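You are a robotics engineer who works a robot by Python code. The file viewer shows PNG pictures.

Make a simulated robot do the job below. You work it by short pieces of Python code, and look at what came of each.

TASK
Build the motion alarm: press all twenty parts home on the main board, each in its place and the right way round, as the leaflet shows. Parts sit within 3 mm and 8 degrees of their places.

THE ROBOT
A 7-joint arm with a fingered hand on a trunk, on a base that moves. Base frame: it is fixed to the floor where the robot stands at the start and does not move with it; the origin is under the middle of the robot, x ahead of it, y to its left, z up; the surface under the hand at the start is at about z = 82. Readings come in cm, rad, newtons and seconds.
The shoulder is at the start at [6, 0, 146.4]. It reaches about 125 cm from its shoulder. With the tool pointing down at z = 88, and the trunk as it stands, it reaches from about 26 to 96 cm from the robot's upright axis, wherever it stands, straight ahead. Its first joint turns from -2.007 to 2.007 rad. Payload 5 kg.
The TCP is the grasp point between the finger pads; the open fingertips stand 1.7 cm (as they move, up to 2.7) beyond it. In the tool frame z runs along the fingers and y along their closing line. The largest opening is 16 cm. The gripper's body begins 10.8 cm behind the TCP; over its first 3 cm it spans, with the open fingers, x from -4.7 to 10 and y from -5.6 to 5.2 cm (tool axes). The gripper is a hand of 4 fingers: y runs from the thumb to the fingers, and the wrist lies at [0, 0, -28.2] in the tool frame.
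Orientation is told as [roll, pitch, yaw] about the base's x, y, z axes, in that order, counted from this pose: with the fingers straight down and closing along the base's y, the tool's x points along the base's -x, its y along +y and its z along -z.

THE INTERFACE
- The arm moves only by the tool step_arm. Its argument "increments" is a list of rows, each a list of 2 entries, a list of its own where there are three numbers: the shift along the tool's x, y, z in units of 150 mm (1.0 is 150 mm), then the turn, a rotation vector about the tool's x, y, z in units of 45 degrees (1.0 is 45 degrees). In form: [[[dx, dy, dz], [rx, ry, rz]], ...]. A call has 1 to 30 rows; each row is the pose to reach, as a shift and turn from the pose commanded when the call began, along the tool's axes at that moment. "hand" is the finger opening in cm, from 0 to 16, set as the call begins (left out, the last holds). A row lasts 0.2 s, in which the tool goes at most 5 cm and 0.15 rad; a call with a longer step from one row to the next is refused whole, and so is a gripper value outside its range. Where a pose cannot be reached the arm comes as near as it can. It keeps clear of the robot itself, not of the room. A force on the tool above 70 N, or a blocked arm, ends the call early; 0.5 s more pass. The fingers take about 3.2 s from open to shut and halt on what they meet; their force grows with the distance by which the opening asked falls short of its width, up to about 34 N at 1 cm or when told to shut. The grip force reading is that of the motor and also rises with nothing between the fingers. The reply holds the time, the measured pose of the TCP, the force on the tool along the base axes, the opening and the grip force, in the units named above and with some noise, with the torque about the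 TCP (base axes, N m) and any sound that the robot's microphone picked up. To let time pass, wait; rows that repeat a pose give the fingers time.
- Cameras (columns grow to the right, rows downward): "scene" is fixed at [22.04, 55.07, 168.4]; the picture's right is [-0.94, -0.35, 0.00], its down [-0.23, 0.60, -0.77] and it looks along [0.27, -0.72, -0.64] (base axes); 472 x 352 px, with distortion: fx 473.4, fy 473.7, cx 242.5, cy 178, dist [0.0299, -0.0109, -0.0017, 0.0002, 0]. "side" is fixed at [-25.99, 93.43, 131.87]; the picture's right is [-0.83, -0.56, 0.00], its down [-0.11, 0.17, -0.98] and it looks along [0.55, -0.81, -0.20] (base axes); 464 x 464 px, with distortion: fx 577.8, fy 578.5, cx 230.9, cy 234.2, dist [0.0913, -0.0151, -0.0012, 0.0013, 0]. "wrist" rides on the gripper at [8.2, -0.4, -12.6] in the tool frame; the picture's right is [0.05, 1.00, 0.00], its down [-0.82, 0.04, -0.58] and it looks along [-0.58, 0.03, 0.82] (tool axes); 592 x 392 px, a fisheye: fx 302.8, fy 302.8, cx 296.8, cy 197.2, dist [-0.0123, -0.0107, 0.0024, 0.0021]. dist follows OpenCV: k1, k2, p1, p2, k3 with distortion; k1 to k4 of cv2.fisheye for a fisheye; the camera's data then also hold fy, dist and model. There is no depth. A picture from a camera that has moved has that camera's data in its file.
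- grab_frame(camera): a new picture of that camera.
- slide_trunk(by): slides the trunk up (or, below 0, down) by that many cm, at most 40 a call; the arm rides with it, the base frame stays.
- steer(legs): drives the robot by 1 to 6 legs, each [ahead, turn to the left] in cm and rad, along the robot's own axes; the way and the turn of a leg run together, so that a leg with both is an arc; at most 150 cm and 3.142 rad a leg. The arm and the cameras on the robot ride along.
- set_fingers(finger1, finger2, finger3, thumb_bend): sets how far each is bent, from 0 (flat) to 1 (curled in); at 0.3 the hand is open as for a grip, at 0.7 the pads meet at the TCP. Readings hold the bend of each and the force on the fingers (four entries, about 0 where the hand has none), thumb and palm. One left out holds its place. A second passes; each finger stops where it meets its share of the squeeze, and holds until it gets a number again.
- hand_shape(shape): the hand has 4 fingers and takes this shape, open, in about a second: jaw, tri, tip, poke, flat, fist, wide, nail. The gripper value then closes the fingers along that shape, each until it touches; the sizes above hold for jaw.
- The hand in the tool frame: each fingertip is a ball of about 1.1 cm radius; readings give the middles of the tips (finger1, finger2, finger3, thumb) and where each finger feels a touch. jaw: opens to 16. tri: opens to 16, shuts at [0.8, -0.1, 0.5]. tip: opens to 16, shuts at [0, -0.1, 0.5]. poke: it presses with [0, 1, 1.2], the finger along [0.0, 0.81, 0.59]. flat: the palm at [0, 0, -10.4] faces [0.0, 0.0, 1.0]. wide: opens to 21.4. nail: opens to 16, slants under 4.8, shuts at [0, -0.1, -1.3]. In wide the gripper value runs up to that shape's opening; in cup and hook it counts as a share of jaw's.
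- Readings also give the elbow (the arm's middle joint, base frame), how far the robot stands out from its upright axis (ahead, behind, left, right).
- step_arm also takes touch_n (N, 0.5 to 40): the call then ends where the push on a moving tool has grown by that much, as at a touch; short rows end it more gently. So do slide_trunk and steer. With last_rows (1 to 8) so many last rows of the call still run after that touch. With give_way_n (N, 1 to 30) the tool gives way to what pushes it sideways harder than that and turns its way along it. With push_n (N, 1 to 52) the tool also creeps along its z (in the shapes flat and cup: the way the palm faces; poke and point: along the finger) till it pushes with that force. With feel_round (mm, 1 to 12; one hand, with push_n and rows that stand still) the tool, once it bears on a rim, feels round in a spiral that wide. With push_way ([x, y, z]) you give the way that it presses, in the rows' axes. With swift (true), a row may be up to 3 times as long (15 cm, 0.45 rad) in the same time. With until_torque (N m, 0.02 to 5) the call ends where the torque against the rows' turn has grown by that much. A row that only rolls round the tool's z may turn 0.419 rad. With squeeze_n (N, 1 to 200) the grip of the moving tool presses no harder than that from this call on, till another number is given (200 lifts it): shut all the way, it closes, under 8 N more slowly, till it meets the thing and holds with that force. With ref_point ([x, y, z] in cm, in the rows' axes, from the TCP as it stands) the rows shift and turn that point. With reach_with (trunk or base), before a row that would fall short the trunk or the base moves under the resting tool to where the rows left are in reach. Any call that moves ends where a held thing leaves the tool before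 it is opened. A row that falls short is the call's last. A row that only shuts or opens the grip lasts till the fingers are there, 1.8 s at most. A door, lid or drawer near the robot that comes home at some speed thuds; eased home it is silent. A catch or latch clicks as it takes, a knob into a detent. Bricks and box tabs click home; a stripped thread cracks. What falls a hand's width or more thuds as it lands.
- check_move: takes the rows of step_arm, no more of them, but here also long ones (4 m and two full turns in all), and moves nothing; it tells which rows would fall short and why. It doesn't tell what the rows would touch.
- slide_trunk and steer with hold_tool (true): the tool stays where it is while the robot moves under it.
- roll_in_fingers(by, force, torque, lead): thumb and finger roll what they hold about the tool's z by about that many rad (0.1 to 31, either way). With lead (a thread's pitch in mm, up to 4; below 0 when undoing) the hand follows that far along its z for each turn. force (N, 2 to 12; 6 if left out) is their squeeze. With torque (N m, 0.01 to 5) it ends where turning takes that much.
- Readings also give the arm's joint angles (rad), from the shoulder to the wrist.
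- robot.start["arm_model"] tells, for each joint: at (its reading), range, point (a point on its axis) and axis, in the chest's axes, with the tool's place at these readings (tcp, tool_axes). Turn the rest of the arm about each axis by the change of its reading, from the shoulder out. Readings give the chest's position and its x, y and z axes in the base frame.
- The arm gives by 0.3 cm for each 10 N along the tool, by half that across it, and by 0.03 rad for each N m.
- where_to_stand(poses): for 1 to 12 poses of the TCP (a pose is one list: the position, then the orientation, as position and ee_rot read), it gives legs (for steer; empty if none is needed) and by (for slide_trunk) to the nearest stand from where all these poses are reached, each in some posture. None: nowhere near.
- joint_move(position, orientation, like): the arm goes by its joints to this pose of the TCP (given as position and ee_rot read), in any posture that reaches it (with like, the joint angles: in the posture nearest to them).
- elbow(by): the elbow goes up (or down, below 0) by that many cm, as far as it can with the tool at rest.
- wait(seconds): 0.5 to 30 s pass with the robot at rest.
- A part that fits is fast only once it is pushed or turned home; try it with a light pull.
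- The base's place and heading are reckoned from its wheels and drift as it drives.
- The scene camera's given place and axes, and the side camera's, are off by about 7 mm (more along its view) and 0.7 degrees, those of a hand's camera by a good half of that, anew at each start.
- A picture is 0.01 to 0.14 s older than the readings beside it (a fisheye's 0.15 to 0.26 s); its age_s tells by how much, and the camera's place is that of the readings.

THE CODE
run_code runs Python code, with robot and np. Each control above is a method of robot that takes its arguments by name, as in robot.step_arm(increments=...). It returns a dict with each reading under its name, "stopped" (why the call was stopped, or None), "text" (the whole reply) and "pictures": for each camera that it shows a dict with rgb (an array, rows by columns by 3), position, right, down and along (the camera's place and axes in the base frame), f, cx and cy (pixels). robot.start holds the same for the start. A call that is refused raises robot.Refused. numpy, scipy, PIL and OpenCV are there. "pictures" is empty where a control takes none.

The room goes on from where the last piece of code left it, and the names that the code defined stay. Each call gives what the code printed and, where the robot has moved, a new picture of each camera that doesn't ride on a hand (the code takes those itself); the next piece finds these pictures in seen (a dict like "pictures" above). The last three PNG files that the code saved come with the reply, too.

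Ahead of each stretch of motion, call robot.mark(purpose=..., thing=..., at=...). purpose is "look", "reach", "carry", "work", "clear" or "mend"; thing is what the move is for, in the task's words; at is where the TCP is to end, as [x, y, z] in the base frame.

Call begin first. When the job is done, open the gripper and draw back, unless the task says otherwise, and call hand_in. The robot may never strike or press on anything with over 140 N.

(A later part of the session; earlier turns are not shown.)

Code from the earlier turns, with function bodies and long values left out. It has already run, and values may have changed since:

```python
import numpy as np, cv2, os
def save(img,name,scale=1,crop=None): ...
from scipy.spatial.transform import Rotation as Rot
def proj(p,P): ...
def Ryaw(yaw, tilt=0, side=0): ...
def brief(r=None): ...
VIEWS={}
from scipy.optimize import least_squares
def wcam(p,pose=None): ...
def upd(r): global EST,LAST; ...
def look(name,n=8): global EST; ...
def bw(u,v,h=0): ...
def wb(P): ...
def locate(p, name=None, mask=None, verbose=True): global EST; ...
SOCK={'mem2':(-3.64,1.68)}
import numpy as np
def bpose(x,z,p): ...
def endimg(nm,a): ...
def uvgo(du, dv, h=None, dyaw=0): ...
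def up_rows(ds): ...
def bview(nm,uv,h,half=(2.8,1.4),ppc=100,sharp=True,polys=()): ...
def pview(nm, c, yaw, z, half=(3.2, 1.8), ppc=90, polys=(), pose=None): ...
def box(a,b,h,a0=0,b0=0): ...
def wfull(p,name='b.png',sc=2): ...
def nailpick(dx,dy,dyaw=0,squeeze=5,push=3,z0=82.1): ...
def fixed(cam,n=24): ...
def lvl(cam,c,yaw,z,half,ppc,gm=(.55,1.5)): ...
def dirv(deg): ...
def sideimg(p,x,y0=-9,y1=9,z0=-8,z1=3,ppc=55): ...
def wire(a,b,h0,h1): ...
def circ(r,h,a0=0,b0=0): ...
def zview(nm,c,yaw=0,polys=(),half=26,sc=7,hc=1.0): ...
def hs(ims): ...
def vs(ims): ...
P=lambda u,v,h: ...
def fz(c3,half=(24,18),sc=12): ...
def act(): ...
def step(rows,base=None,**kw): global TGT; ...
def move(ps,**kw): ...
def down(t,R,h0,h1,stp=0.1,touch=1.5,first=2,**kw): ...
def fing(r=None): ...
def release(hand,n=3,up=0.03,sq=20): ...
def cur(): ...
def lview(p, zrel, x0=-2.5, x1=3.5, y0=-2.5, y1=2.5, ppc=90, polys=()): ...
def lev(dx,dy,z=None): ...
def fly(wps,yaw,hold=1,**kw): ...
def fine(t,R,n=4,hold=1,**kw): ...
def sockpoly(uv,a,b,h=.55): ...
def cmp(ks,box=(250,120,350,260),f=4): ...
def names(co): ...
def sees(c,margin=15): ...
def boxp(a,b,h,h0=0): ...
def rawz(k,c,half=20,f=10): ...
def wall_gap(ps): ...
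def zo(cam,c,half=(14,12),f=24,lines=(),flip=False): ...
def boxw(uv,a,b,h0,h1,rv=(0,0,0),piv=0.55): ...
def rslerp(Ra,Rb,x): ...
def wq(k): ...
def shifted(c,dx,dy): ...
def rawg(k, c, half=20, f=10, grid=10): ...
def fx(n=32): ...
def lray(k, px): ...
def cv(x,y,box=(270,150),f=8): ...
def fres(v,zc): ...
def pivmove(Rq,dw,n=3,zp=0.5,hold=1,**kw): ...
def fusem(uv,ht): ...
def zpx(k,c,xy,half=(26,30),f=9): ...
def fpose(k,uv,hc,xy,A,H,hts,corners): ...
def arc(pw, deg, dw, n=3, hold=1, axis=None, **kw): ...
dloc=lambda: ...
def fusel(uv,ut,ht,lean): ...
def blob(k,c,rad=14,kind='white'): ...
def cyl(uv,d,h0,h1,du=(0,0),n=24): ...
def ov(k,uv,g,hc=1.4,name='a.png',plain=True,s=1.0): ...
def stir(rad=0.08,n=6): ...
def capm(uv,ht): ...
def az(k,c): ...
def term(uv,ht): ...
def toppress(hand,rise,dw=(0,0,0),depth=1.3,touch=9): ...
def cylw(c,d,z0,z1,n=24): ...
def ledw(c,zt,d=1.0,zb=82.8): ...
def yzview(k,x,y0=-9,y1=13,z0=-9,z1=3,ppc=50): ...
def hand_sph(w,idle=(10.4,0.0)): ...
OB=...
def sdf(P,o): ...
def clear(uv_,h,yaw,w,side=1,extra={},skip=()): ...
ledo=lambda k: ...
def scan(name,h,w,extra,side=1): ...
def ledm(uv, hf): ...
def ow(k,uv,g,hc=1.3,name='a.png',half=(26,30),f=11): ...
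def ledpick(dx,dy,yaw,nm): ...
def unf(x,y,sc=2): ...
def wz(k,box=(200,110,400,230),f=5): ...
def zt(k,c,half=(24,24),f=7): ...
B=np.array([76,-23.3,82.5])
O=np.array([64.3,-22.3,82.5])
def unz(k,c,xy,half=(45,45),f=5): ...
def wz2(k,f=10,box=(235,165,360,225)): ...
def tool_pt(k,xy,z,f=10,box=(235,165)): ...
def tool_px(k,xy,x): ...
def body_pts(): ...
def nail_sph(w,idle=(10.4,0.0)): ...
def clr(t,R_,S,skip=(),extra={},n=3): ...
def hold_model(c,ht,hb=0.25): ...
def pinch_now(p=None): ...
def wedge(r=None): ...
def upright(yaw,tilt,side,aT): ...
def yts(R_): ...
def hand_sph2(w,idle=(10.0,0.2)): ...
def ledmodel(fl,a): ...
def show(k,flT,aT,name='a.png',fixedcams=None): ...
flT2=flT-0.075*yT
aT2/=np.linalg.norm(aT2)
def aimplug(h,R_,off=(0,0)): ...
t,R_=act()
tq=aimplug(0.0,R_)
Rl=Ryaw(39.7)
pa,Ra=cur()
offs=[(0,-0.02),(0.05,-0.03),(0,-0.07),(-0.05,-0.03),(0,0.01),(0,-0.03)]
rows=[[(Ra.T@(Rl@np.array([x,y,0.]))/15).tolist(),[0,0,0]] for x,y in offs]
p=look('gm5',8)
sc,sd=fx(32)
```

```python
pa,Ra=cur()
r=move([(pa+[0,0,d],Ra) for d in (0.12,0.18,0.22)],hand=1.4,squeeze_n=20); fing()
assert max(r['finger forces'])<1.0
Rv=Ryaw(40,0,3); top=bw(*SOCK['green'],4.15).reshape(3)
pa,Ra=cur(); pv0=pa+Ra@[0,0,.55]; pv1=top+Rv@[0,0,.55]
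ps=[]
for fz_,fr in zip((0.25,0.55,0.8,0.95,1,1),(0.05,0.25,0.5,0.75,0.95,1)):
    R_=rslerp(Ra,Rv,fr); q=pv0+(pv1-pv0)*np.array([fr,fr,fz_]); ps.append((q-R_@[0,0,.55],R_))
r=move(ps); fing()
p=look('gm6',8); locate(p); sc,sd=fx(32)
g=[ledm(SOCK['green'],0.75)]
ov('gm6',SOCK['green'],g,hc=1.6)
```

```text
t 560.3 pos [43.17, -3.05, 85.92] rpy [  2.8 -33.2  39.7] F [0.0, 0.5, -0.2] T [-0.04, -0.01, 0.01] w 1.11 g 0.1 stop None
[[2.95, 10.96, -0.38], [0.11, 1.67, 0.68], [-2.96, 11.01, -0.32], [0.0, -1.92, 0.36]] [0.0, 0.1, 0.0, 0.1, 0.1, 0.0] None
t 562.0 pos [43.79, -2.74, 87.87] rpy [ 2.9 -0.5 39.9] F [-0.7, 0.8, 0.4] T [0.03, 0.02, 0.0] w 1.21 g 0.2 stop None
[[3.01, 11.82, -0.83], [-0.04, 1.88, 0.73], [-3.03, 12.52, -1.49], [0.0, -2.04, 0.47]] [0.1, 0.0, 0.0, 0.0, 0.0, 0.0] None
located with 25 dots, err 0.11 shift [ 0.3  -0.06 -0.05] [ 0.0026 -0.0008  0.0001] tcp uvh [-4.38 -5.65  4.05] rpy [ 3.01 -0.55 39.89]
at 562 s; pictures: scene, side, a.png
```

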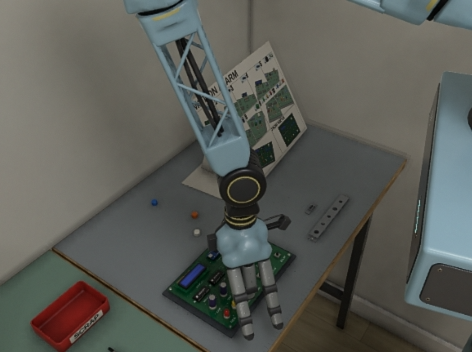

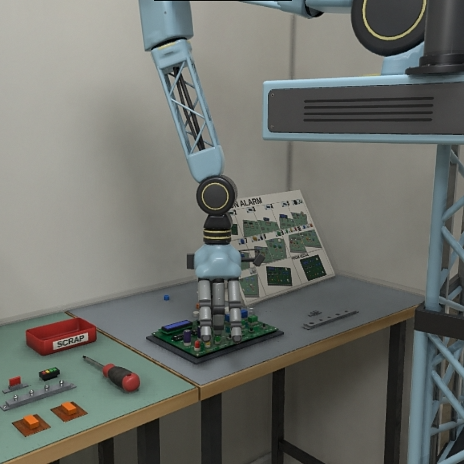

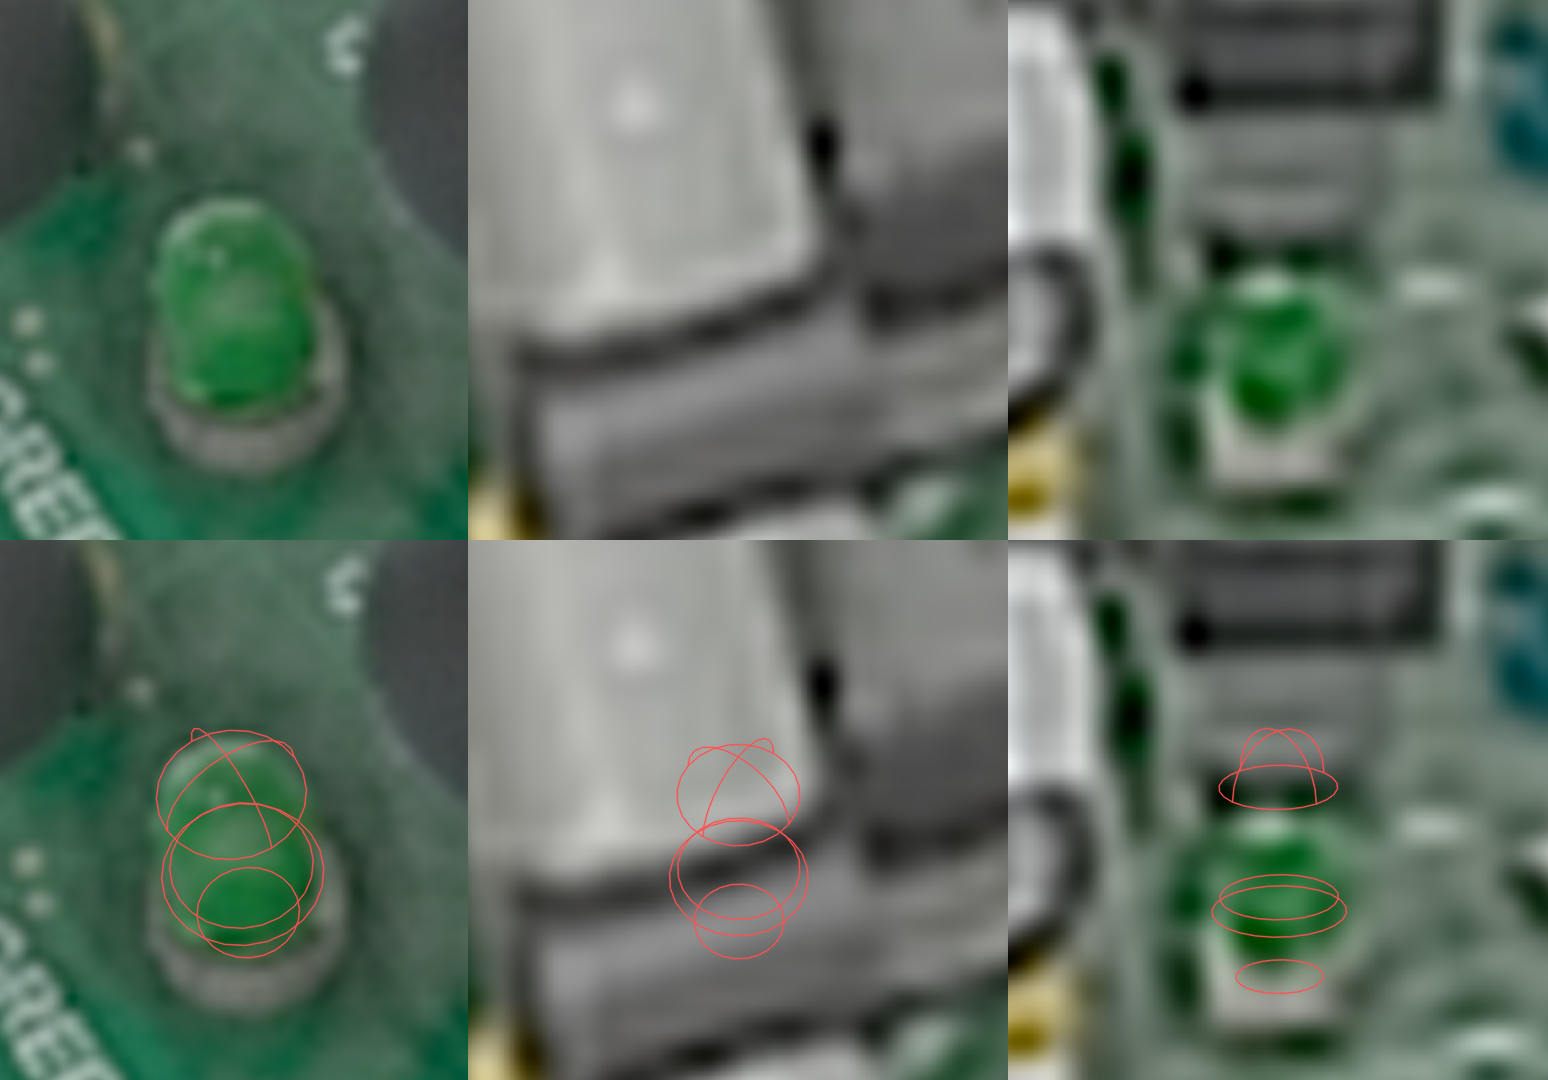

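```python
robot.mark(purpose="work",thing="green LED",at=bw(*SOCK['green'],3.0).reshape(3).round(2).tolist())
c=bw(*SOCK['green'],0).reshape(3)-np.r_[(Rv@[0,0,1.6])[:2],0]
pa,Ra=cur()
ps=[(np.r_[pa[:2]+(c[:2]-pa[:2])*f,pa[2]+d],Rv) for f,d in((.6,0),(1,-0.03),(1,-0.15))]+[(np.r_[c[:2],z],Rv) for z in np.arange(pa[2]-0.3,83.76+2.45,-0.13)]
r=move(ps,hand=0.1,squeeze_n=20,touch_n=9); fing(); print(r['text'][-400:])
```

```text
>>> heard: snap
t 564.8 pos [43.84, -2.85, 87.06] rpy [ 3.2  0.1 40. ] F [0.7, 0.3, 1.9] T [0.05, 0.03, -0.02] w 0.0 g 12.4 stop stopped in row 12: the force on the tool changed by as much as was asked; the commanded pose now lies on the row's line, as far along as the tool got
[[2.98, 10.23, 0.19], [-0.04, 0.72, 0.64], [-3.04, 10.05, 0.13], [0.03, -0.94, 0.33]] [0.0, 0.1, 0.0, 0.1, 0.0, 0.0] None

trunk travel left (down, up): [-82.6, 16.4]
robot x, y, heading: [0.03, -0.16, 0.001]
stands out: [61.6, 31.0, 35.0, 35.0]
chest position: [0.07, 0.01, 147.11]
chest axes: [[1.0, -0.0001, 0.0], [0.0001, 1.0, -0.0001], [0.0, 0.0001, 1.0]]
heard: snap
stopped in row 12: the force on the tool changed by as much as was asked; the commanded pose now lies on the row's line, as far along as the tool got
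at 565 s; pictures: scene, side
```

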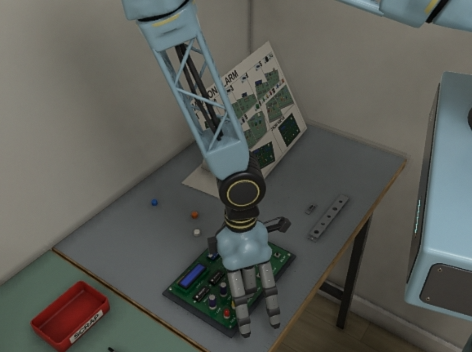

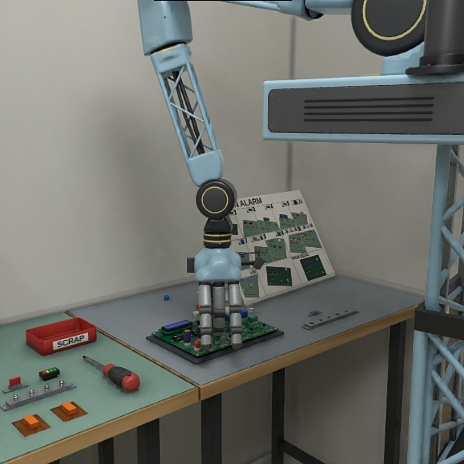

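```python
OB['green']=('c',-4.35,-5.84,0.5,2.07)
p=look('gm7',8); locate(p)
def post(uv,ht=1.15,d=.5,hb=.35): return [cyl(uv,d,hb,ht)[:2],boxw(uv,1.2,1.2,0,hb) if False else []]
def sq(uv,a,h): return np.array([bw(uv[0]+x*a,uv[1]+y*a,h).reshape(3) for x,y in((-1,-1),(1,-1),(1,1),(-1,1),(-1,-1))])
rows=[]
for k in('gm1','gm3','gm6'):
    rows.append(hs([zo(wcam(VIEWS[k]),bw(*SOCK[n],.6).reshape(3),(26,24),7,lines=[cyl(SOCK[n],.55,.35,1.0)[:2],[sq(SOCK[n],.6,.35),sq(SOCK[n],.6,0)]],flip=True) for n in('arm','test','stop','delay')]))
save(vs(rows),'a.png')
rows=[]
for k in('gm1','gm3','gm6'):
    rows.append(hs([zo(wcam(VIEWS[k]),bw(*SOCK[n],.6).reshape(3),(26,24),7,flip=True) for n in('arm','test','stop','delay')]))
save(vs(rows),'b.png')
```

```text
located with 25 dots, err 0.1 shift [ 0.12 -0.02 -0.11] [ 0.      0.0005 -0.0002] tcp uvh [-4.27 -5.8   3.23] rpy [ 3.19  0.08 39.97]
at 565 s; pictures: a.png, b.png
```

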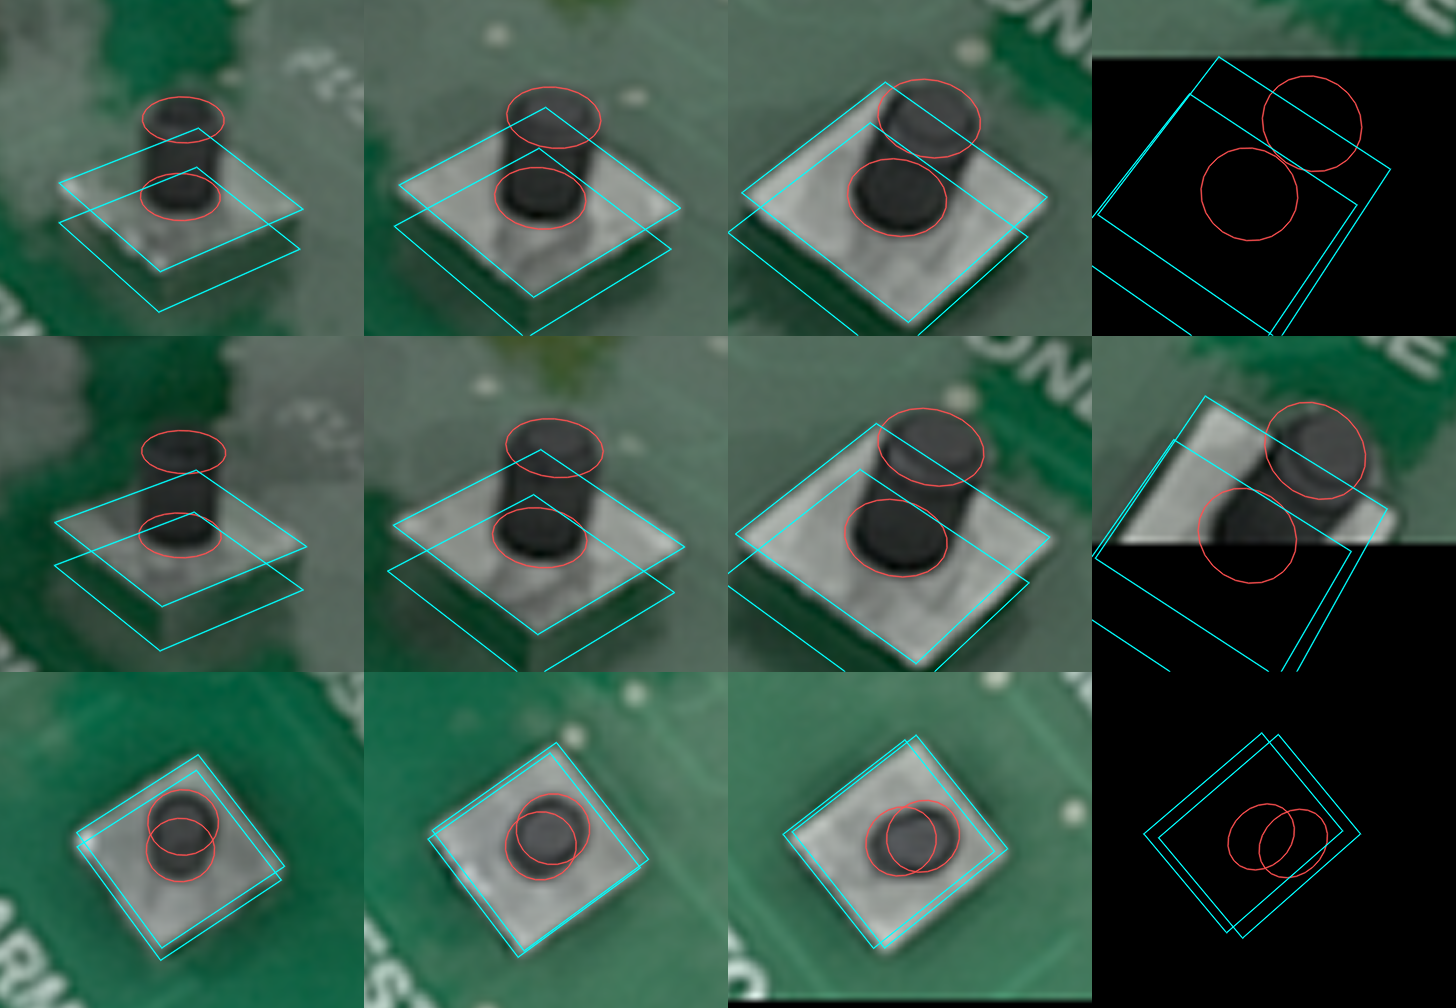

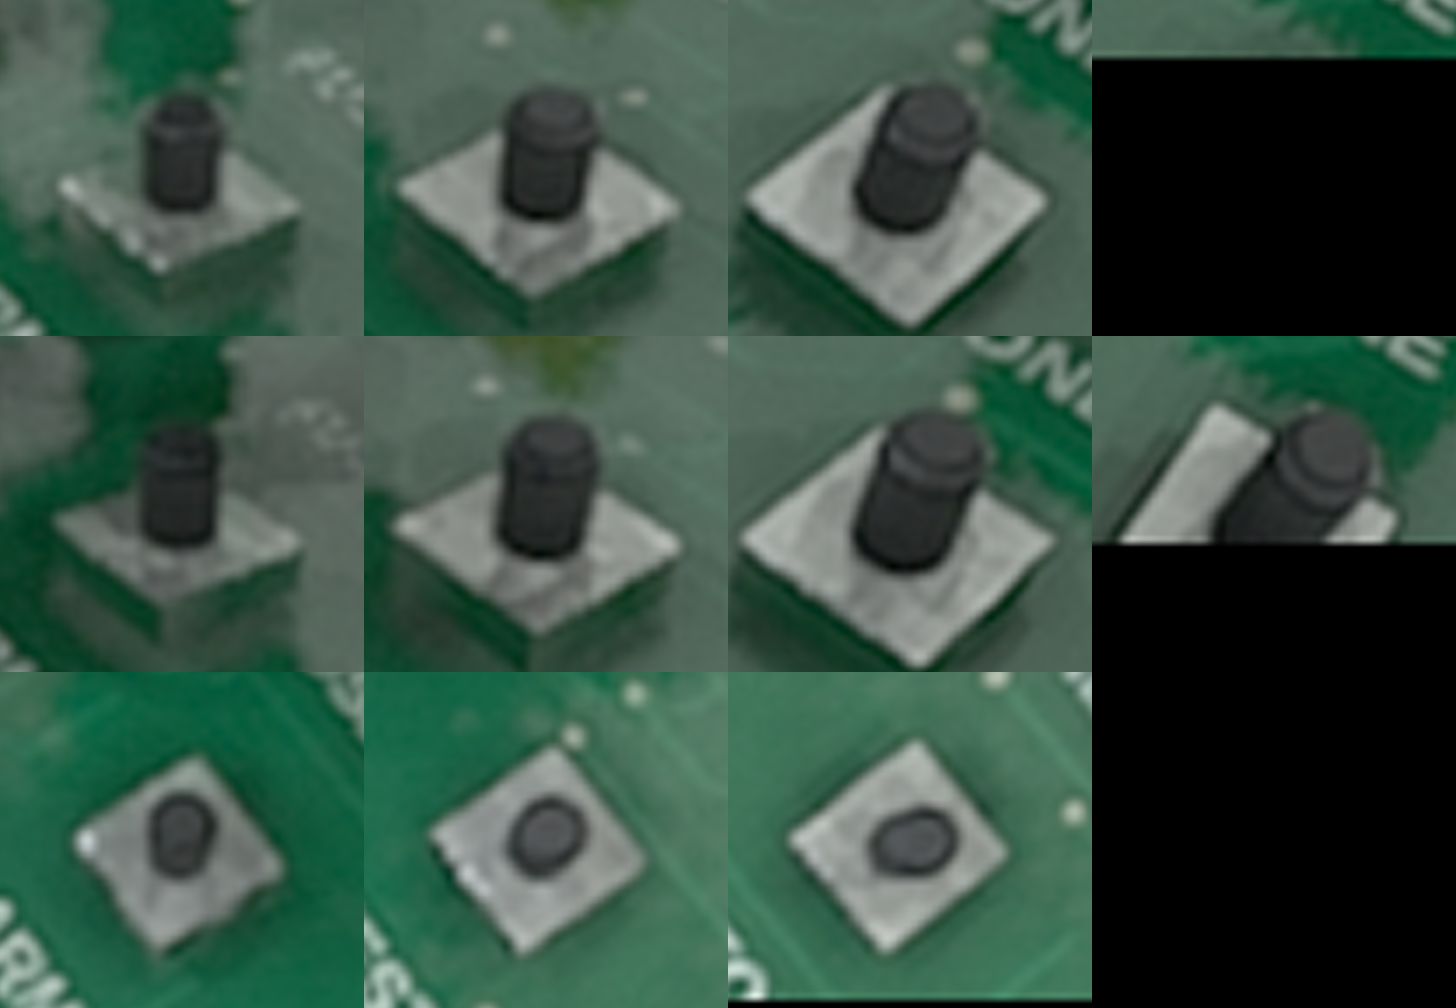

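```python
def cw(c,d,h,z0=81.9,n=32):
    a=np.linspace(0,2*np.pi,n+1); return [np.c_[c[0]+d/2*np.cos(a),c[1]+d/2*np.sin(a),np.full(n+1,z)] for z in(z0,z0+h)]
def capfit(k,c0,col,d0=1.35,h0=1.15,half=30):
    p=VIEWS[k]; cam=wcam(p); uv=proj(cam,np.array([np.r_[c0[:2],82.45]]))[0]; im=p['rgb'].astype(float)
    x0,y0=int(uv[0])-half,int(uv[1])-half; x0=max(x0,0); y0=max(y0,0); sub=cv2.resize(im[y0:y0+2*half,x0:x0+2*half],None,fx=4,fy=4,interpolation=cv2.INTER_CUBIC)
    s=sub.sum(2)+1
    ch={'blue':(sub[...,2]-sub[...,0])/s,'orange':(sub[...,0]-sub[...,2])/s}[col]
    bg=np.median(ch); m=(ch>bg+0.45*(np.percentile(ch,97)-bg)).astype(np.uint8)
    cs=max(cv2.findContours(m,cv2.RETR_EXTERNAL,cv2.CHAIN_APPROX_NONE)[0],key=len)[:,0]; pts=(cs+.5)/4-.5+[x0,y0]
    ang=np.linspace(0,2*np.pi,24,endpoint=False); Dv=np.c_[np.cos(ang),np.sin(ang)]; sup=(pts@Dv.T).max(0)
    def f(x):
        P=np.vstack(cw(x[:2],x[2],x[3]-.08,n=64)+cw(x[:2],x[2]-.16,x[3],n=64)[1:]); return (proj(cam,P)@Dv.T).max(0)-sup
    s_=least_squares(f,[c0[0],c0[1],d0,h0]); return s_.x.round(2),np.abs(s_.fun).mean().round(2)
for k in('k1','k2','k4','k0','y1','s2','s1','u2'): print('blue',k,capfit(k,B,'blue'))
for k in('k1','k2','k4','k0','u2','u1','s1','s2','gl0','gm1'):
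    try: print('orange',k,capfit(k,O,'orange',half=26 if k not in('gl0','gm1') else 12))
    except Exception as e: print(k,e)
```

```text
blue k1 (array([ 76.36, -23.23,   1.46,   1.06]), np.float64(0.19))
blue k2 (array([ 76.37, -23.35,   1.47,   1.04]), np.float64(0.24))
blue k4 (array([ 76.41, -23.18,   1.47,   1.05]), np.float64(0.22))
blue k0 (array([ 76.37, -23.51,   1.46,   1.03]), np.float64(0.15))
blue y1 (array([ 76.14, -23.48,   1.43,   1.09]), np.float64(0.15))
blue s2 (array([ 76.42, -23.1 ,   1.42,   1.08]), np.float64(0.12))
blue s1 (array([ 76.38, -23.25,   1.43,   1.06]), np.float64(0.13))
blue u2 (array([ 78.84, -27.02,   4.39,   0.61]), np.float64(1.85))
orange k1 (array([ 64.31, -22.64,   1.46,   1.07]), np.float64(0.28))
orange k2 (array([ 64.29, -22.63,   1.46,   1.09]), np.float64(0.3))
orange k4 (array([ 64.3 , -22.48,   1.47,   1.09]), np.float64(0.31))
orange k0 (array([ 64.41, -22.82,   1.46,   0.98]), np.float64(0.23))
orange u2 (array([ 64.54, -22.91,   1.44,   1.07]), np.float64(0.18))
orange u1 (array([ 64.52, -22.65,   1.41,   1.07]), np.float64(0.16))
orange s1 (array([ 64.35, -22.58,   1.39,   1.05]), np.float64(0.23))
orange s2 (array([ 64.38, -22.36,   1.42,   0.66]), np.float64(0.72))
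orange gl0 (array([ 64.77, -22.49,   1.29,   0.99]), np.float64(0.15))
orange gm1 (array([ 65.02, -22.77,   1.21,   1.05]), np.float64(0.37))
at 565 s; pictures: none, as the robot has not moved
```

```python
def nail_sph2(w,idle=(9.6,0.45)):
    S=nail_sph(w,idle); s=(w-2.89)/2
    return np.vstack([S,[[x,-2.81-s+.8,-.03,.03] for x in(-.83,.83)],[[x,2.48+s*1.08-.43,-.03,.03] for x in(-.65,.65)]])
for n in('arm','test','stop','delay'): OB['p'+n]=('c',SOCK[n][0],SOCK[n][1],.25,1.0); OB['b'+n]=('b',SOCK[n][0],SOCK[n][1],.6,.6,.35)
ex={}
for n,w,h in(('arm',.4,.85),('test',.4,.85),('stop',.4,.85),('delay',1.0,1.2)):
    print(n)
    for yaw in range(20,141,10):
        o=[]
        for side in(0,-3):
            R_=Ryaw(yaw,0,side); t=bw(*SOCK[n],h).reshape(3)
            o.append([clr(t,R_,nail_sph2(ww,idl),skip=('p'+n,'b'+n),extra=ex,n=1)[0][:2] for ww,idl in((w,(9.6,.45)),(w+.8,(12.4,-1.4)))])
        print('  ',yaw,o)
    ex['c'+n]=('c',SOCK[n][0],SOCK[n][1],.7,1.45)
```

```text
arm
   20 [[(-0.5, 'pcb'), (0.61, 'green')], [(-0.71, 'pcb'), (0.56, 'green')]]
   30 [[(0.66, 'plate'), (0.82, 'zA')], [(0.28, 'plate'), (0.79, 'pcb')]]
   40 [[(0.53, 'fuse'), (0.62, 'fuse')], [(0.59, 'fuse'), (0.69, 'fuse')]]
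   50 [[(0.06, 'fuse'), (0.14, 'fuse')], [(0.22, 'fuse'), (0.28, 'fuse')]]
   60 [[(-0.11, 'fuse'), (-0.21, 'fuse')], [(0.06, 'fuse'), (-0.05, 'fuse')]]
   70 [[(-0.24, 'fuse'), (-0.36, 'fuse')], [(-0.05, 'fuse'), (-0.18, 'fuse')]]
   80 [[(-0.24, 'fuse'), (-0.37, 'fuse')], [(-0.05, 'fuse'), (-0.18, 'fuse')]]
   90 [[(-0.2, 'fuse'), (-0.34, 'fuse')], [(-0.02, 'fuse'), (-0.14, 'fuse')]]
   100 [[(-0.14, 'fuse'), (-0.27, 'fuse')], [(0.05, 'fuse'), (-0.07, 'fuse')]]
   110 [[(-0.02, 'fuse'), (-0.05, 'fuse')], [(0.18, 'fuse'), (0.11, 'fuse')]]
   120 [[(0.12, 'fuse'), (0.1, 'cap2')], [(0.29, 'fuse'), (0.29, 'cap2')]]
   130 [[(-0.37, 'pcb'), (-0.07, 'cap2')], [(-0.52, 'pcb'), (0.17, 'cap2')]]
   140 [[(-0.6, 'pcb'), (-0.04, 'green')], [(-1.0, 'pcb'), (0.05, 'green')]]
test
   20 [[(-0.5, 'pcb'), (-0.05, 'zA')], [(-0.71, 'pcb'), (0.17, 'zA')]]
   30 [[(-0.05, 'zA'), (-0.15, 'zA')], [(0.15, 'zA'), (0.05, 'zA')]]
   40 [[(-0.19, 'zA'), (-0.31, 'zA')], [(0.0, 'zA'), (-0.12, 'zA')]]
   50 [[(-0.11, 'zA'), (-0.22, 'zA')], [(0.07, 'zA'), (-0.04, 'zA')]]
   60 [[(-0.05, 'zA'), (-0.05, 'zA')], [(0.15, 'zA'), (0.17, 'zA')]]
   70 [[(0.3, 'zA'), (0.28, 'zA')], [(0.39, 'zA'), (0.37, 'zA')]]
   80 [[(0.85, 'pcb'), (0.85, 'pcb')], [(0.75, 'table'), (0.79, 'pcb')]]
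   90 [[(0.46, 'fuse'), (0.4, 'fuse')], [(0.58, 'fuse'), (0.52, 'fuse')]]
   100 [[(0.07, 'fuse'), (0.02, 'fuse')], [(0.3, 'fuse'), (0.23, 'fuse')]]
   110 [[(0.12, 'fuse'), (-0.0, 'fuse')], [(0.35, 'fuse'), (0.22, 'fuse')]]
   120 [[(0.15, 'fuse'), (0.03, 'fuse')], [(0.37, 'fuse'), (0.25, 'fuse')]]
   130 [[(-0.37, 'pcb'), (-0.02, 'fuse')], [(-0.52, 'pcb'), (0.21, 'fuse')]]
   140 [[(-0.48, 'pcb'), (-0.03, 'carm')], [(-0.7, 'pcb'), (0.08, 'carm')]]
stop
   20 [[(-0.5, 'pcb'), (0.03, 'zB')], [(-0.71, 'pcb'), (0.22, 'zB')]]
   30 [[(-0.0, 'zB'), (-0.12, 'zB')], [(0.23, 'zB'), (0.11, 'zB')]]
   40 [[(0.03, 'zB'), (-0.05, 'zB')], [(0.24, 'zA'), (0.15, 'zA')]]
   50 [[(-0.21, 'zA'), (-0.31, 'zA')], [(-0.06, 'zA'), (-0.17, 'zA')]]
   60 [[(-0.37, 'zA'), (-0.49, 'zA')], [(-0.19, 'zA'), (-0.32, 'zA')]]
   70 [[(-0.4, 'zA'), (-0.51, 'zA')], [(-0.23, 'zA'), (-0.35, 'zA')]]
   80 [[(-0.4, 'zA'), (-0.51, 'zA')], [(-0.23, 'zA'), (-0.35, 'zA')]]
   90 [[(-0.37, 'zA'), (-0.49, 'zA')], [(-0.2, 'zA'), (-0.32, 'zA')]]
   100 [[(-0.3, 'zA'), (-0.43, 'zA')], [(-0.13, 'zA'), (-0.26, 'zA')]]
   110 [[(-0.06, 'zA'), (-0.15, 'zA')], [(0.08, 'zA'), (-0.02, 'zA')]]
   120 [[(0.3, 'zA'), (0.26, 'zA')], [(0.37, 'zA'), (0.34, 'zA')]]
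   130 [[(0.31, 'ctest'), (0.23, 'ctest')], [(0.4, 'ctest'), (0.31, 'ctest')]]
   140 [[(0.07, 'ctest'), (-0.04, 'ctest')], [(0.18, 'ctest'), (0.07, 'ctest')]]
delay
   20 [[(-0.19, 'pcb'), (0.87, 'zB')], [(-0.62, 'pcb'), (0.92, 'zB')]]
   30 [[(0.55, 'zB'), (0.48, 'zB')], [(0.52, 'plate'), (0.56, 'zB')]]
   40 [[(0.2, 'zB'), (0.1, 'zB')], [(0.33, 'zB'), (0.22, 'zB')]]
   50 [[(-0.05, 'zB'), (-0.17, 'zB')], [(0.11, 'zB'), (-0.01, 'zB')]]
   60 [[(-0.13, 'zB'), (-0.26, 'zB')], [(0.04, 'zB'), (-0.09, 'zB')]]
   70 [[(-0.16, 'zB'), (-0.29, 'zB')], [(0.0, 'zB'), (-0.13, 'zB')]]
   80 [[(-0.16, 'zB'), (-0.29, 'zB')], [(0.0, 'zB'), (-0.13, 'zB')]]
   90 [[(-0.13, 'zB'), (-0.26, 'zB')], [(0.04, 'zB'), (-0.1, 'zB')]]
   100 [[(-0.06, 'zB'), (-0.17, 'zB')], [(0.11, 'zB'), (-0.02, 'zB')]]
   110 [[(0.2, 'zB'), (0.1, 'zB')], [(0.32, 'zB'), (0.22, 'zB')]]
   120 [[(0.26, 'zA'), (0.14, 'zA')], [(0.49, 'zA'), (0.36, 'zA')]]
   130 [[(0.33, 'zA'), (0.29, 'zA')], [(0.46, 'rail'), (0.49, 'zA')]]
   140 [[(0.34, 'zA'), (0.3, 'zA')], [(0.55, 'zA'), (0.53, 'zA')]]
at 565 s; pictures: none, as the robot has not moved
```

```python
robot.mark(purpose="clear",thing="green LED",at=[46,-4.5,90.2])
pa,_=cur()
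r=fly([[pa[0],pa[1],89.3],[46,-4.5,90.2]],36,side=1,v=2.0,blend=1.0,hold=0)
CO=np.array([64.38,-22.62])
robot.mark(purpose="reach",thing="orange button cap",at=[64.38,-22.62,82.35])
r=upd(robot.hand_shape(shape='nail')); TGT=None; EST=None; brief()
wps=[[61.5,-18.5,89.8],[CO[0],CO[1],86.5],[CO[0],CO[1],83.9]]
ps=fly(wps,2,side=0,nmin=17,blend=1.5,dry=True); print([round(t[2],1) for t,_ in ps])
r=fly(wps,2,side=0,nmin=17,blend=1.5,hand=1.7,squeeze_n=20); fing()
p=look('co1',8); print(p['pose'][0].round(2))
save(lview(p,p['pose'][0][2]-82.95,-2.5,2.5,-3,3,ppc=130),'a.png'); wfull(p,'b.png')
print(capfit('co1',CO,'orange'))
```

```text
5 rows; gaps [37.4 57.9 22.8] | every row is in reach
t 566.3 pos [45.91, -4.42, 90.14] rpy [ 0.9  0.1 36.1] F [-0.6, 0.1, 0.2] T [0.0, 0.0, 0.01] w 0.0 g 20.2 stop None
t 567.2 pos [45.86, -4.44, 90.13] rpy [ 0.9  0.1 36.3] F [0.1, 0.6, 0.2] T [-0.01, -0.01, 0.02] w 15.98 g 0.1 stop None
17 rows; gaps [15.3 46.9  3.3] | every row is in reach
[np.float64(90.1), np.float64(90.1), np.float64(90.1), np.float64(90.0), np.float64(90.0), np.float64(90.0), np.float64(89.9), np.float64(89.9), np.float64(89.9), np.float64(89.8), np.float64(89.8), np.float64(89.1), np.float64(88.0), np.float64(86.8), np.float64(85.3), np.float64(84.2), np.float64(83.9)]
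17 rows; gaps [15.3 46.9  3.3] | every row is in reach
t 571.3 pos [64.5, -22.71, 83.91] rpy [0.1 0.  1.7] F [0.0, -0.2, 1.1] T [-0.01, 0.01, 0.0] w 1.72 g 0.0 stop None
[[3.05, 12.45, -1.48], [-0.01, 1.85, -1.2], [-3.02, 12.43, -1.38], [0.0, -2.18, -1.5]] [0.0, 0.1, 0.0, 0.1, 0.0, 0.1] None
[ 64.52 -22.79  83.93]
(array([ 64.62, -22.68,   1.48,   1.02]), np.float64(0.32))
at 571 s; pictures: scene, side, a.png, b.png
```

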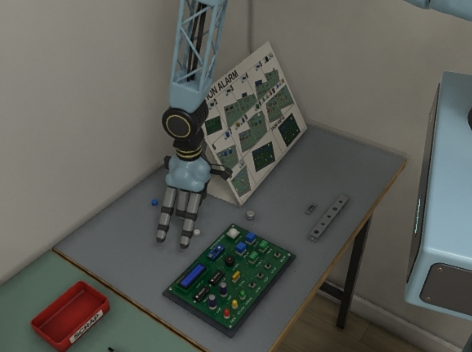

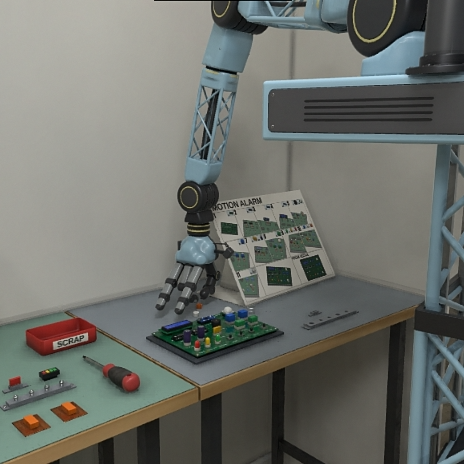

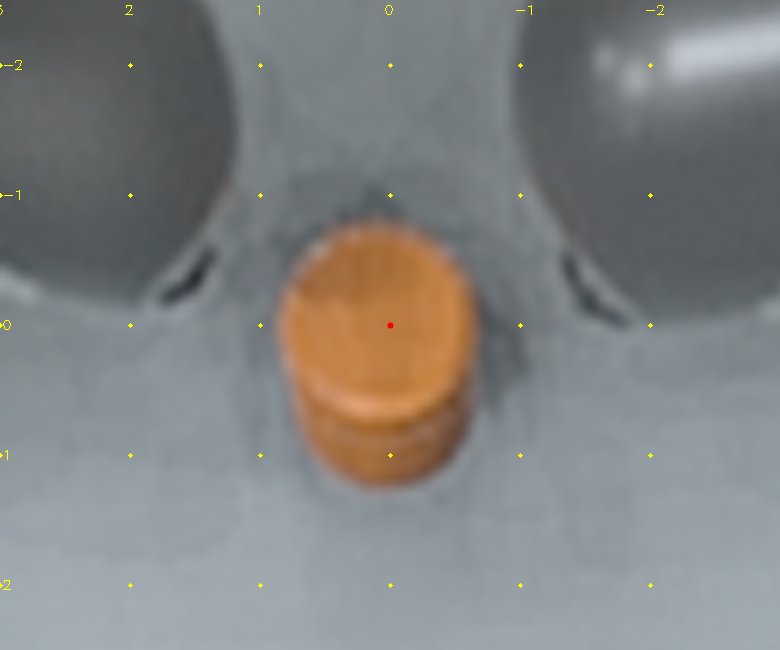

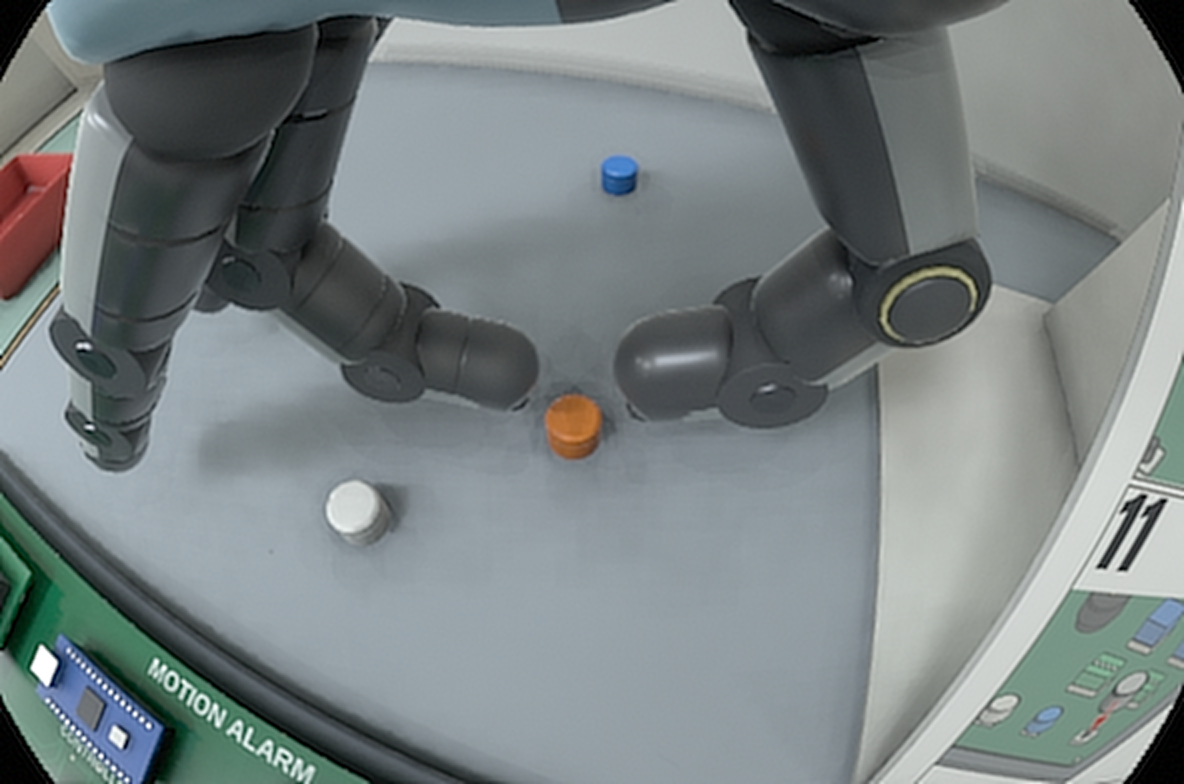

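```python
def cappick(dx,dy,yaw,nm,z=82.3,sq=5,side=0,zt=82.95):
    tq=lev(dx,dy,z); Rq=Ryaw(yaw,0,side)
    r=fine(tq,Rq,n=4,hold=1); fing()
    if max(r['finger forces'])>0.8: print('touch before closing'); return r
    pa,Ra=cur()
    r=move([(pa,Ra)]*5,hand=0,squeeze_n=sq); fing(); wedge()
    p=look(nm,6); print(p['pose'][0].round(2))
    save(lview(p,p['pose'][0][2]-zt,-2.2,2.2,-2.5,2.5,ppc=150),'a.png'); return r
r=cappick(-0.05,0.13,1.8,'co2')
```

```text
t 572.8 pos [64.54, -22.79, 82.37] rpy [0.1 0.  1.8] F [-0.2, -0.5, -0.6] T [-0.03, 0.02, -0.02] w 1.71 g 0.0 stop None
[[2.99, 12.31, -1.29], [-0.01, 1.85, -1.2], [-3.0, 12.32, -1.34], [0.0, -2.18, -1.5]] [0.0, 0.0, 0.0, 0.0, 0.1, 0.0] None
t 574.6 pos [64.39, -22.51, 82.46] rpy [ 0.4 -0.2  1.9] F [0.1, 0.9, 3.9] T [0.45, -0.11, 0.05] w 0.71 g 4.7 stop None
[[2.96, 11.27, -0.36], [0.01, 1.36, -1.25], [-2.97, 10.75, -0.18], [-0.01, -1.77, -1.41]] [0.5, 3.8, 3.4, 0.1, 4.0, 0.1] [[2.98, 11.06, 0.61], [0.08, 0.64, -0.36], [-3.0, 10.79, 0.57], [-0.02, -0.85, -0.28]]
contact dirs (tool) [[0.07, -0.72, 0.89], [-0.01, 0.92, 1.13]] world [[-0.04, -0.72, -0.9], [-0.02, 0.93, -1.12]]
[ 64.49 -22.51  82.55]
at 575 s; pictures: scene, side, a.png
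```

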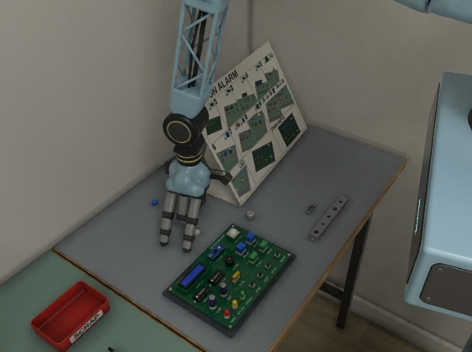

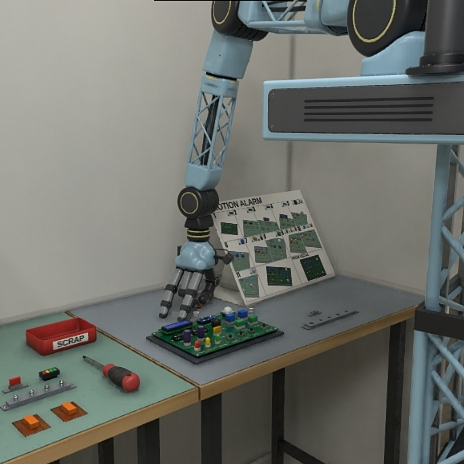

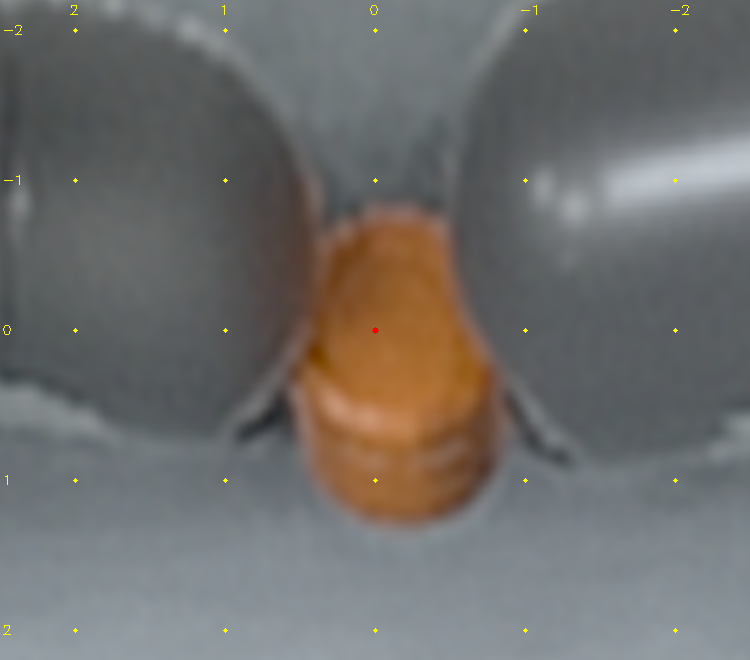

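```python
def capcarry(n,yaw,capT,nm,via=None,side=0,zc=88.9,hh=1.55,w=0.7,off=(-0.17,0.04)):
    # capT: centre of the cap's underside in the tool frame
    R_=Ryaw(yaw,0,side); th=bw(*SOCK[n],hh).reshape(3)-R_@capT+np.r_[off,0]; pa,_=cur()
    wps=[[pa[0],pa[1],zc-1.0]]+(via or [])+[[th[0],th[1],zc-0.6],th]
    d=th[:2]-pa[:2]; d/=np.linalg.norm(d)
    wps=[[pa[0],pa[1],zc-2.5],np.r_[pa[:2]+2*d,zc]]+(via or [])+[np.r_[th[:2]-1.5*d,zc],[th[0],th[1],zc-1.8],th]
    ps=fly(wps,yaw,side=side,v=3.2,lead=2,tail=2,blend=1.2,dry=True)
    S=np.vstack([nail_sph2(w),[np.r_[capT+[0,0,-.7],.7]]])
    cl=[clr(t,Q,S,n=1)[0][:2] for t,Q in ps]; print(cl)
    assert min(c[0] for c in cl[2:])>0.3
    r=fly(wps,yaw,side=side,v=3.2,lead=2,tail=2,blend=1.2); fing(); wedge()
    p=look(nm,8); locate(p); return r
def capshow(k,n,capT,d=1.42,H=1.05,name='a.png'):
    t,R_=VIEWS[k]['pose']; c=t+R_@capT; q=wb(c); print('cap underside uvh',q.round(2),'error',(q[:2]-SOCK[n]).round(2))
    g=[cyl(q[:2],d,q[2],q[2]+H-.05),cyl(SOCK[n],.5,.35,1.0)+[sq(SOCK[n],.6,.35)]]
    ov(k,SOCK[n],g,hc=(q[2]+H)/2+.1,name=name)
capT=np.array([-0.03,-0.16,0.57])
robot.mark(purpose="carry",thing="orange button cap",at=bw(*SOCK['arm'],0.95).reshape(3).round(2).tolist())
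r=capcarry('arm',35,capT,'co3'); capshow('co3','arm',capT)
```

```text
14 rows; gaps [15.2 47.   3.2] | every row is in reach
[(-0.22, 'table'), (1.59, 'table'), (4.19, 'pcb'), (3.28, 'ctrl'), (2.47, 'ctrl'), (2.23, 'buz'), (2.21, 'fuse'), (2.04, 'fuse'), (0.61, 'cap2'), (1.75, 'yellow'), (2.92, 'yellow'), (2.43, 'parm'), (1.05, 'parm'), (0.55, 'parm')]
14 rows; gaps [15.2 47.   3.2] | every row is in reach
t 577.7 pos [42.69, -5.96, 85.55] rpy [-0.1  0.4 35.1] F [-0.6, -0.2, -0.1] T [-0.03, 0.0, 0.04] w 0.71 g 4.8 stop None
[[3.08, 11.14, -0.39], [0.01, 1.36, -1.25], [-3.04, 10.25, 0.16], [-0.01, -1.77, -1.41]] [0.0, 3.7, 0.0, 0.0, 3.8, 0.0] [None, [0.12, 0.59, -0.44], None, [0.02, -0.87, -0.37]]
contact dirs (tool) [[0.11, -0.77, 0.81], [0.03, 0.9, 1.04]] world [[0.35, -0.7, -0.81], [-0.55, 0.71, -1.04]]
located with 20 dots, err 0.12 shift [ 0.3  -0.15  0.38] [-0.0006 -0.0001  0.0008] tcp uvh [-0.84 -5.93  2.21] rpy [-0.19  0.43 35.03]
cap underside uvh [-0.76 -5.79  1.64] error [0.02 0.06]
at 578 s; pictures: scene, side, a.png
```

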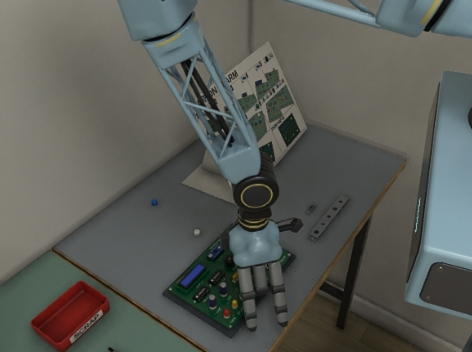

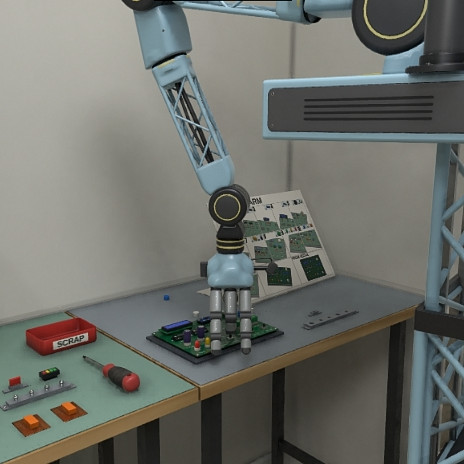

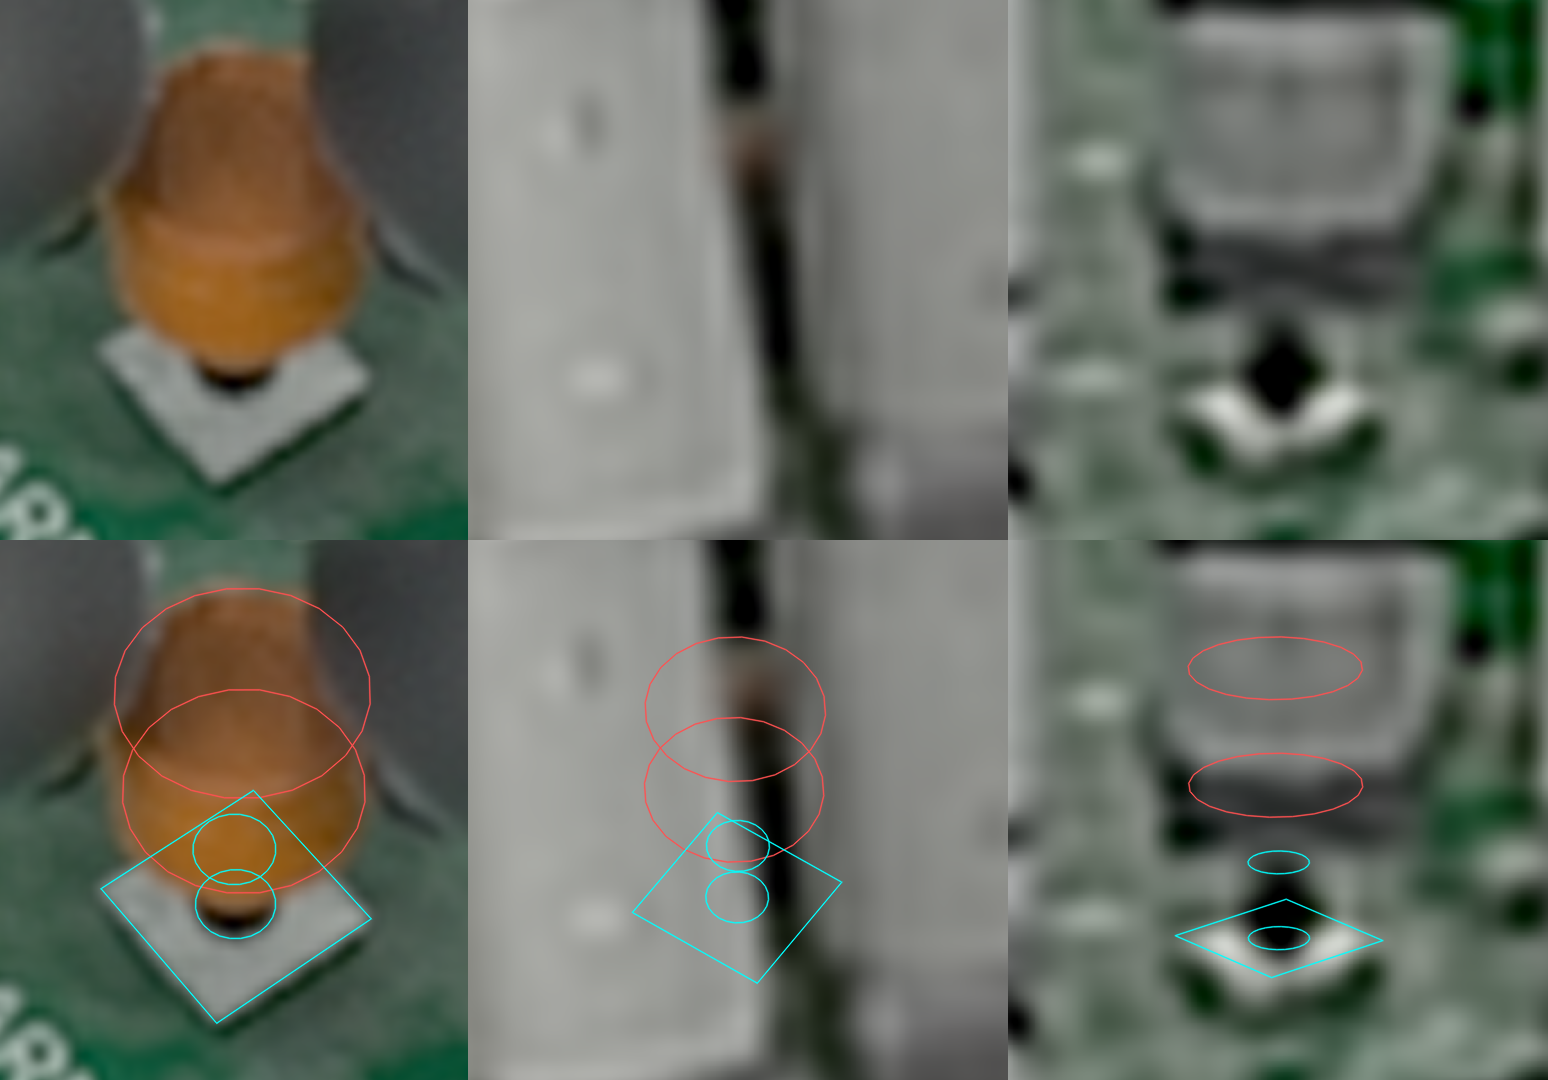

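```python
def toolrings(k,c,d,H,rv=0):
    t,R_=VIEWS[k]['pose']; a=np.linspace(0,2*np.pi,33); Q=Rot.from_euler('y',rv,degrees=True).as_matrix(); out=[]
    for z,dd in((0,d),(-H+.08,d),(-H,d-.16)):
        P=np.c_[dd/2*np.cos(a),dd/2*np.sin(a),np.full(33,z+H/2)]@Q.T+c-[0,0,H/2]; out.append(P@R_.T+t)
    return out
def inhand(k,c=None,d=1.42,H=1.05,rv=0,half=(22,25),f=14):
    t,R_=VIEWS[k]['pose']; return zo(wcam(VIEWS[k]),t+R_@[0,-.15,.1],half,f,lines=[toolrings(k,c,d,H,rv)] if c is not None else (),flip=True)
save(vs([hs([inhand(k) for k in('co2','co3')]),hs([inhand(k,capT) for k in('co2','co3')])]),'a.png')
```

```text
at 578 s; pictures: a.png
```

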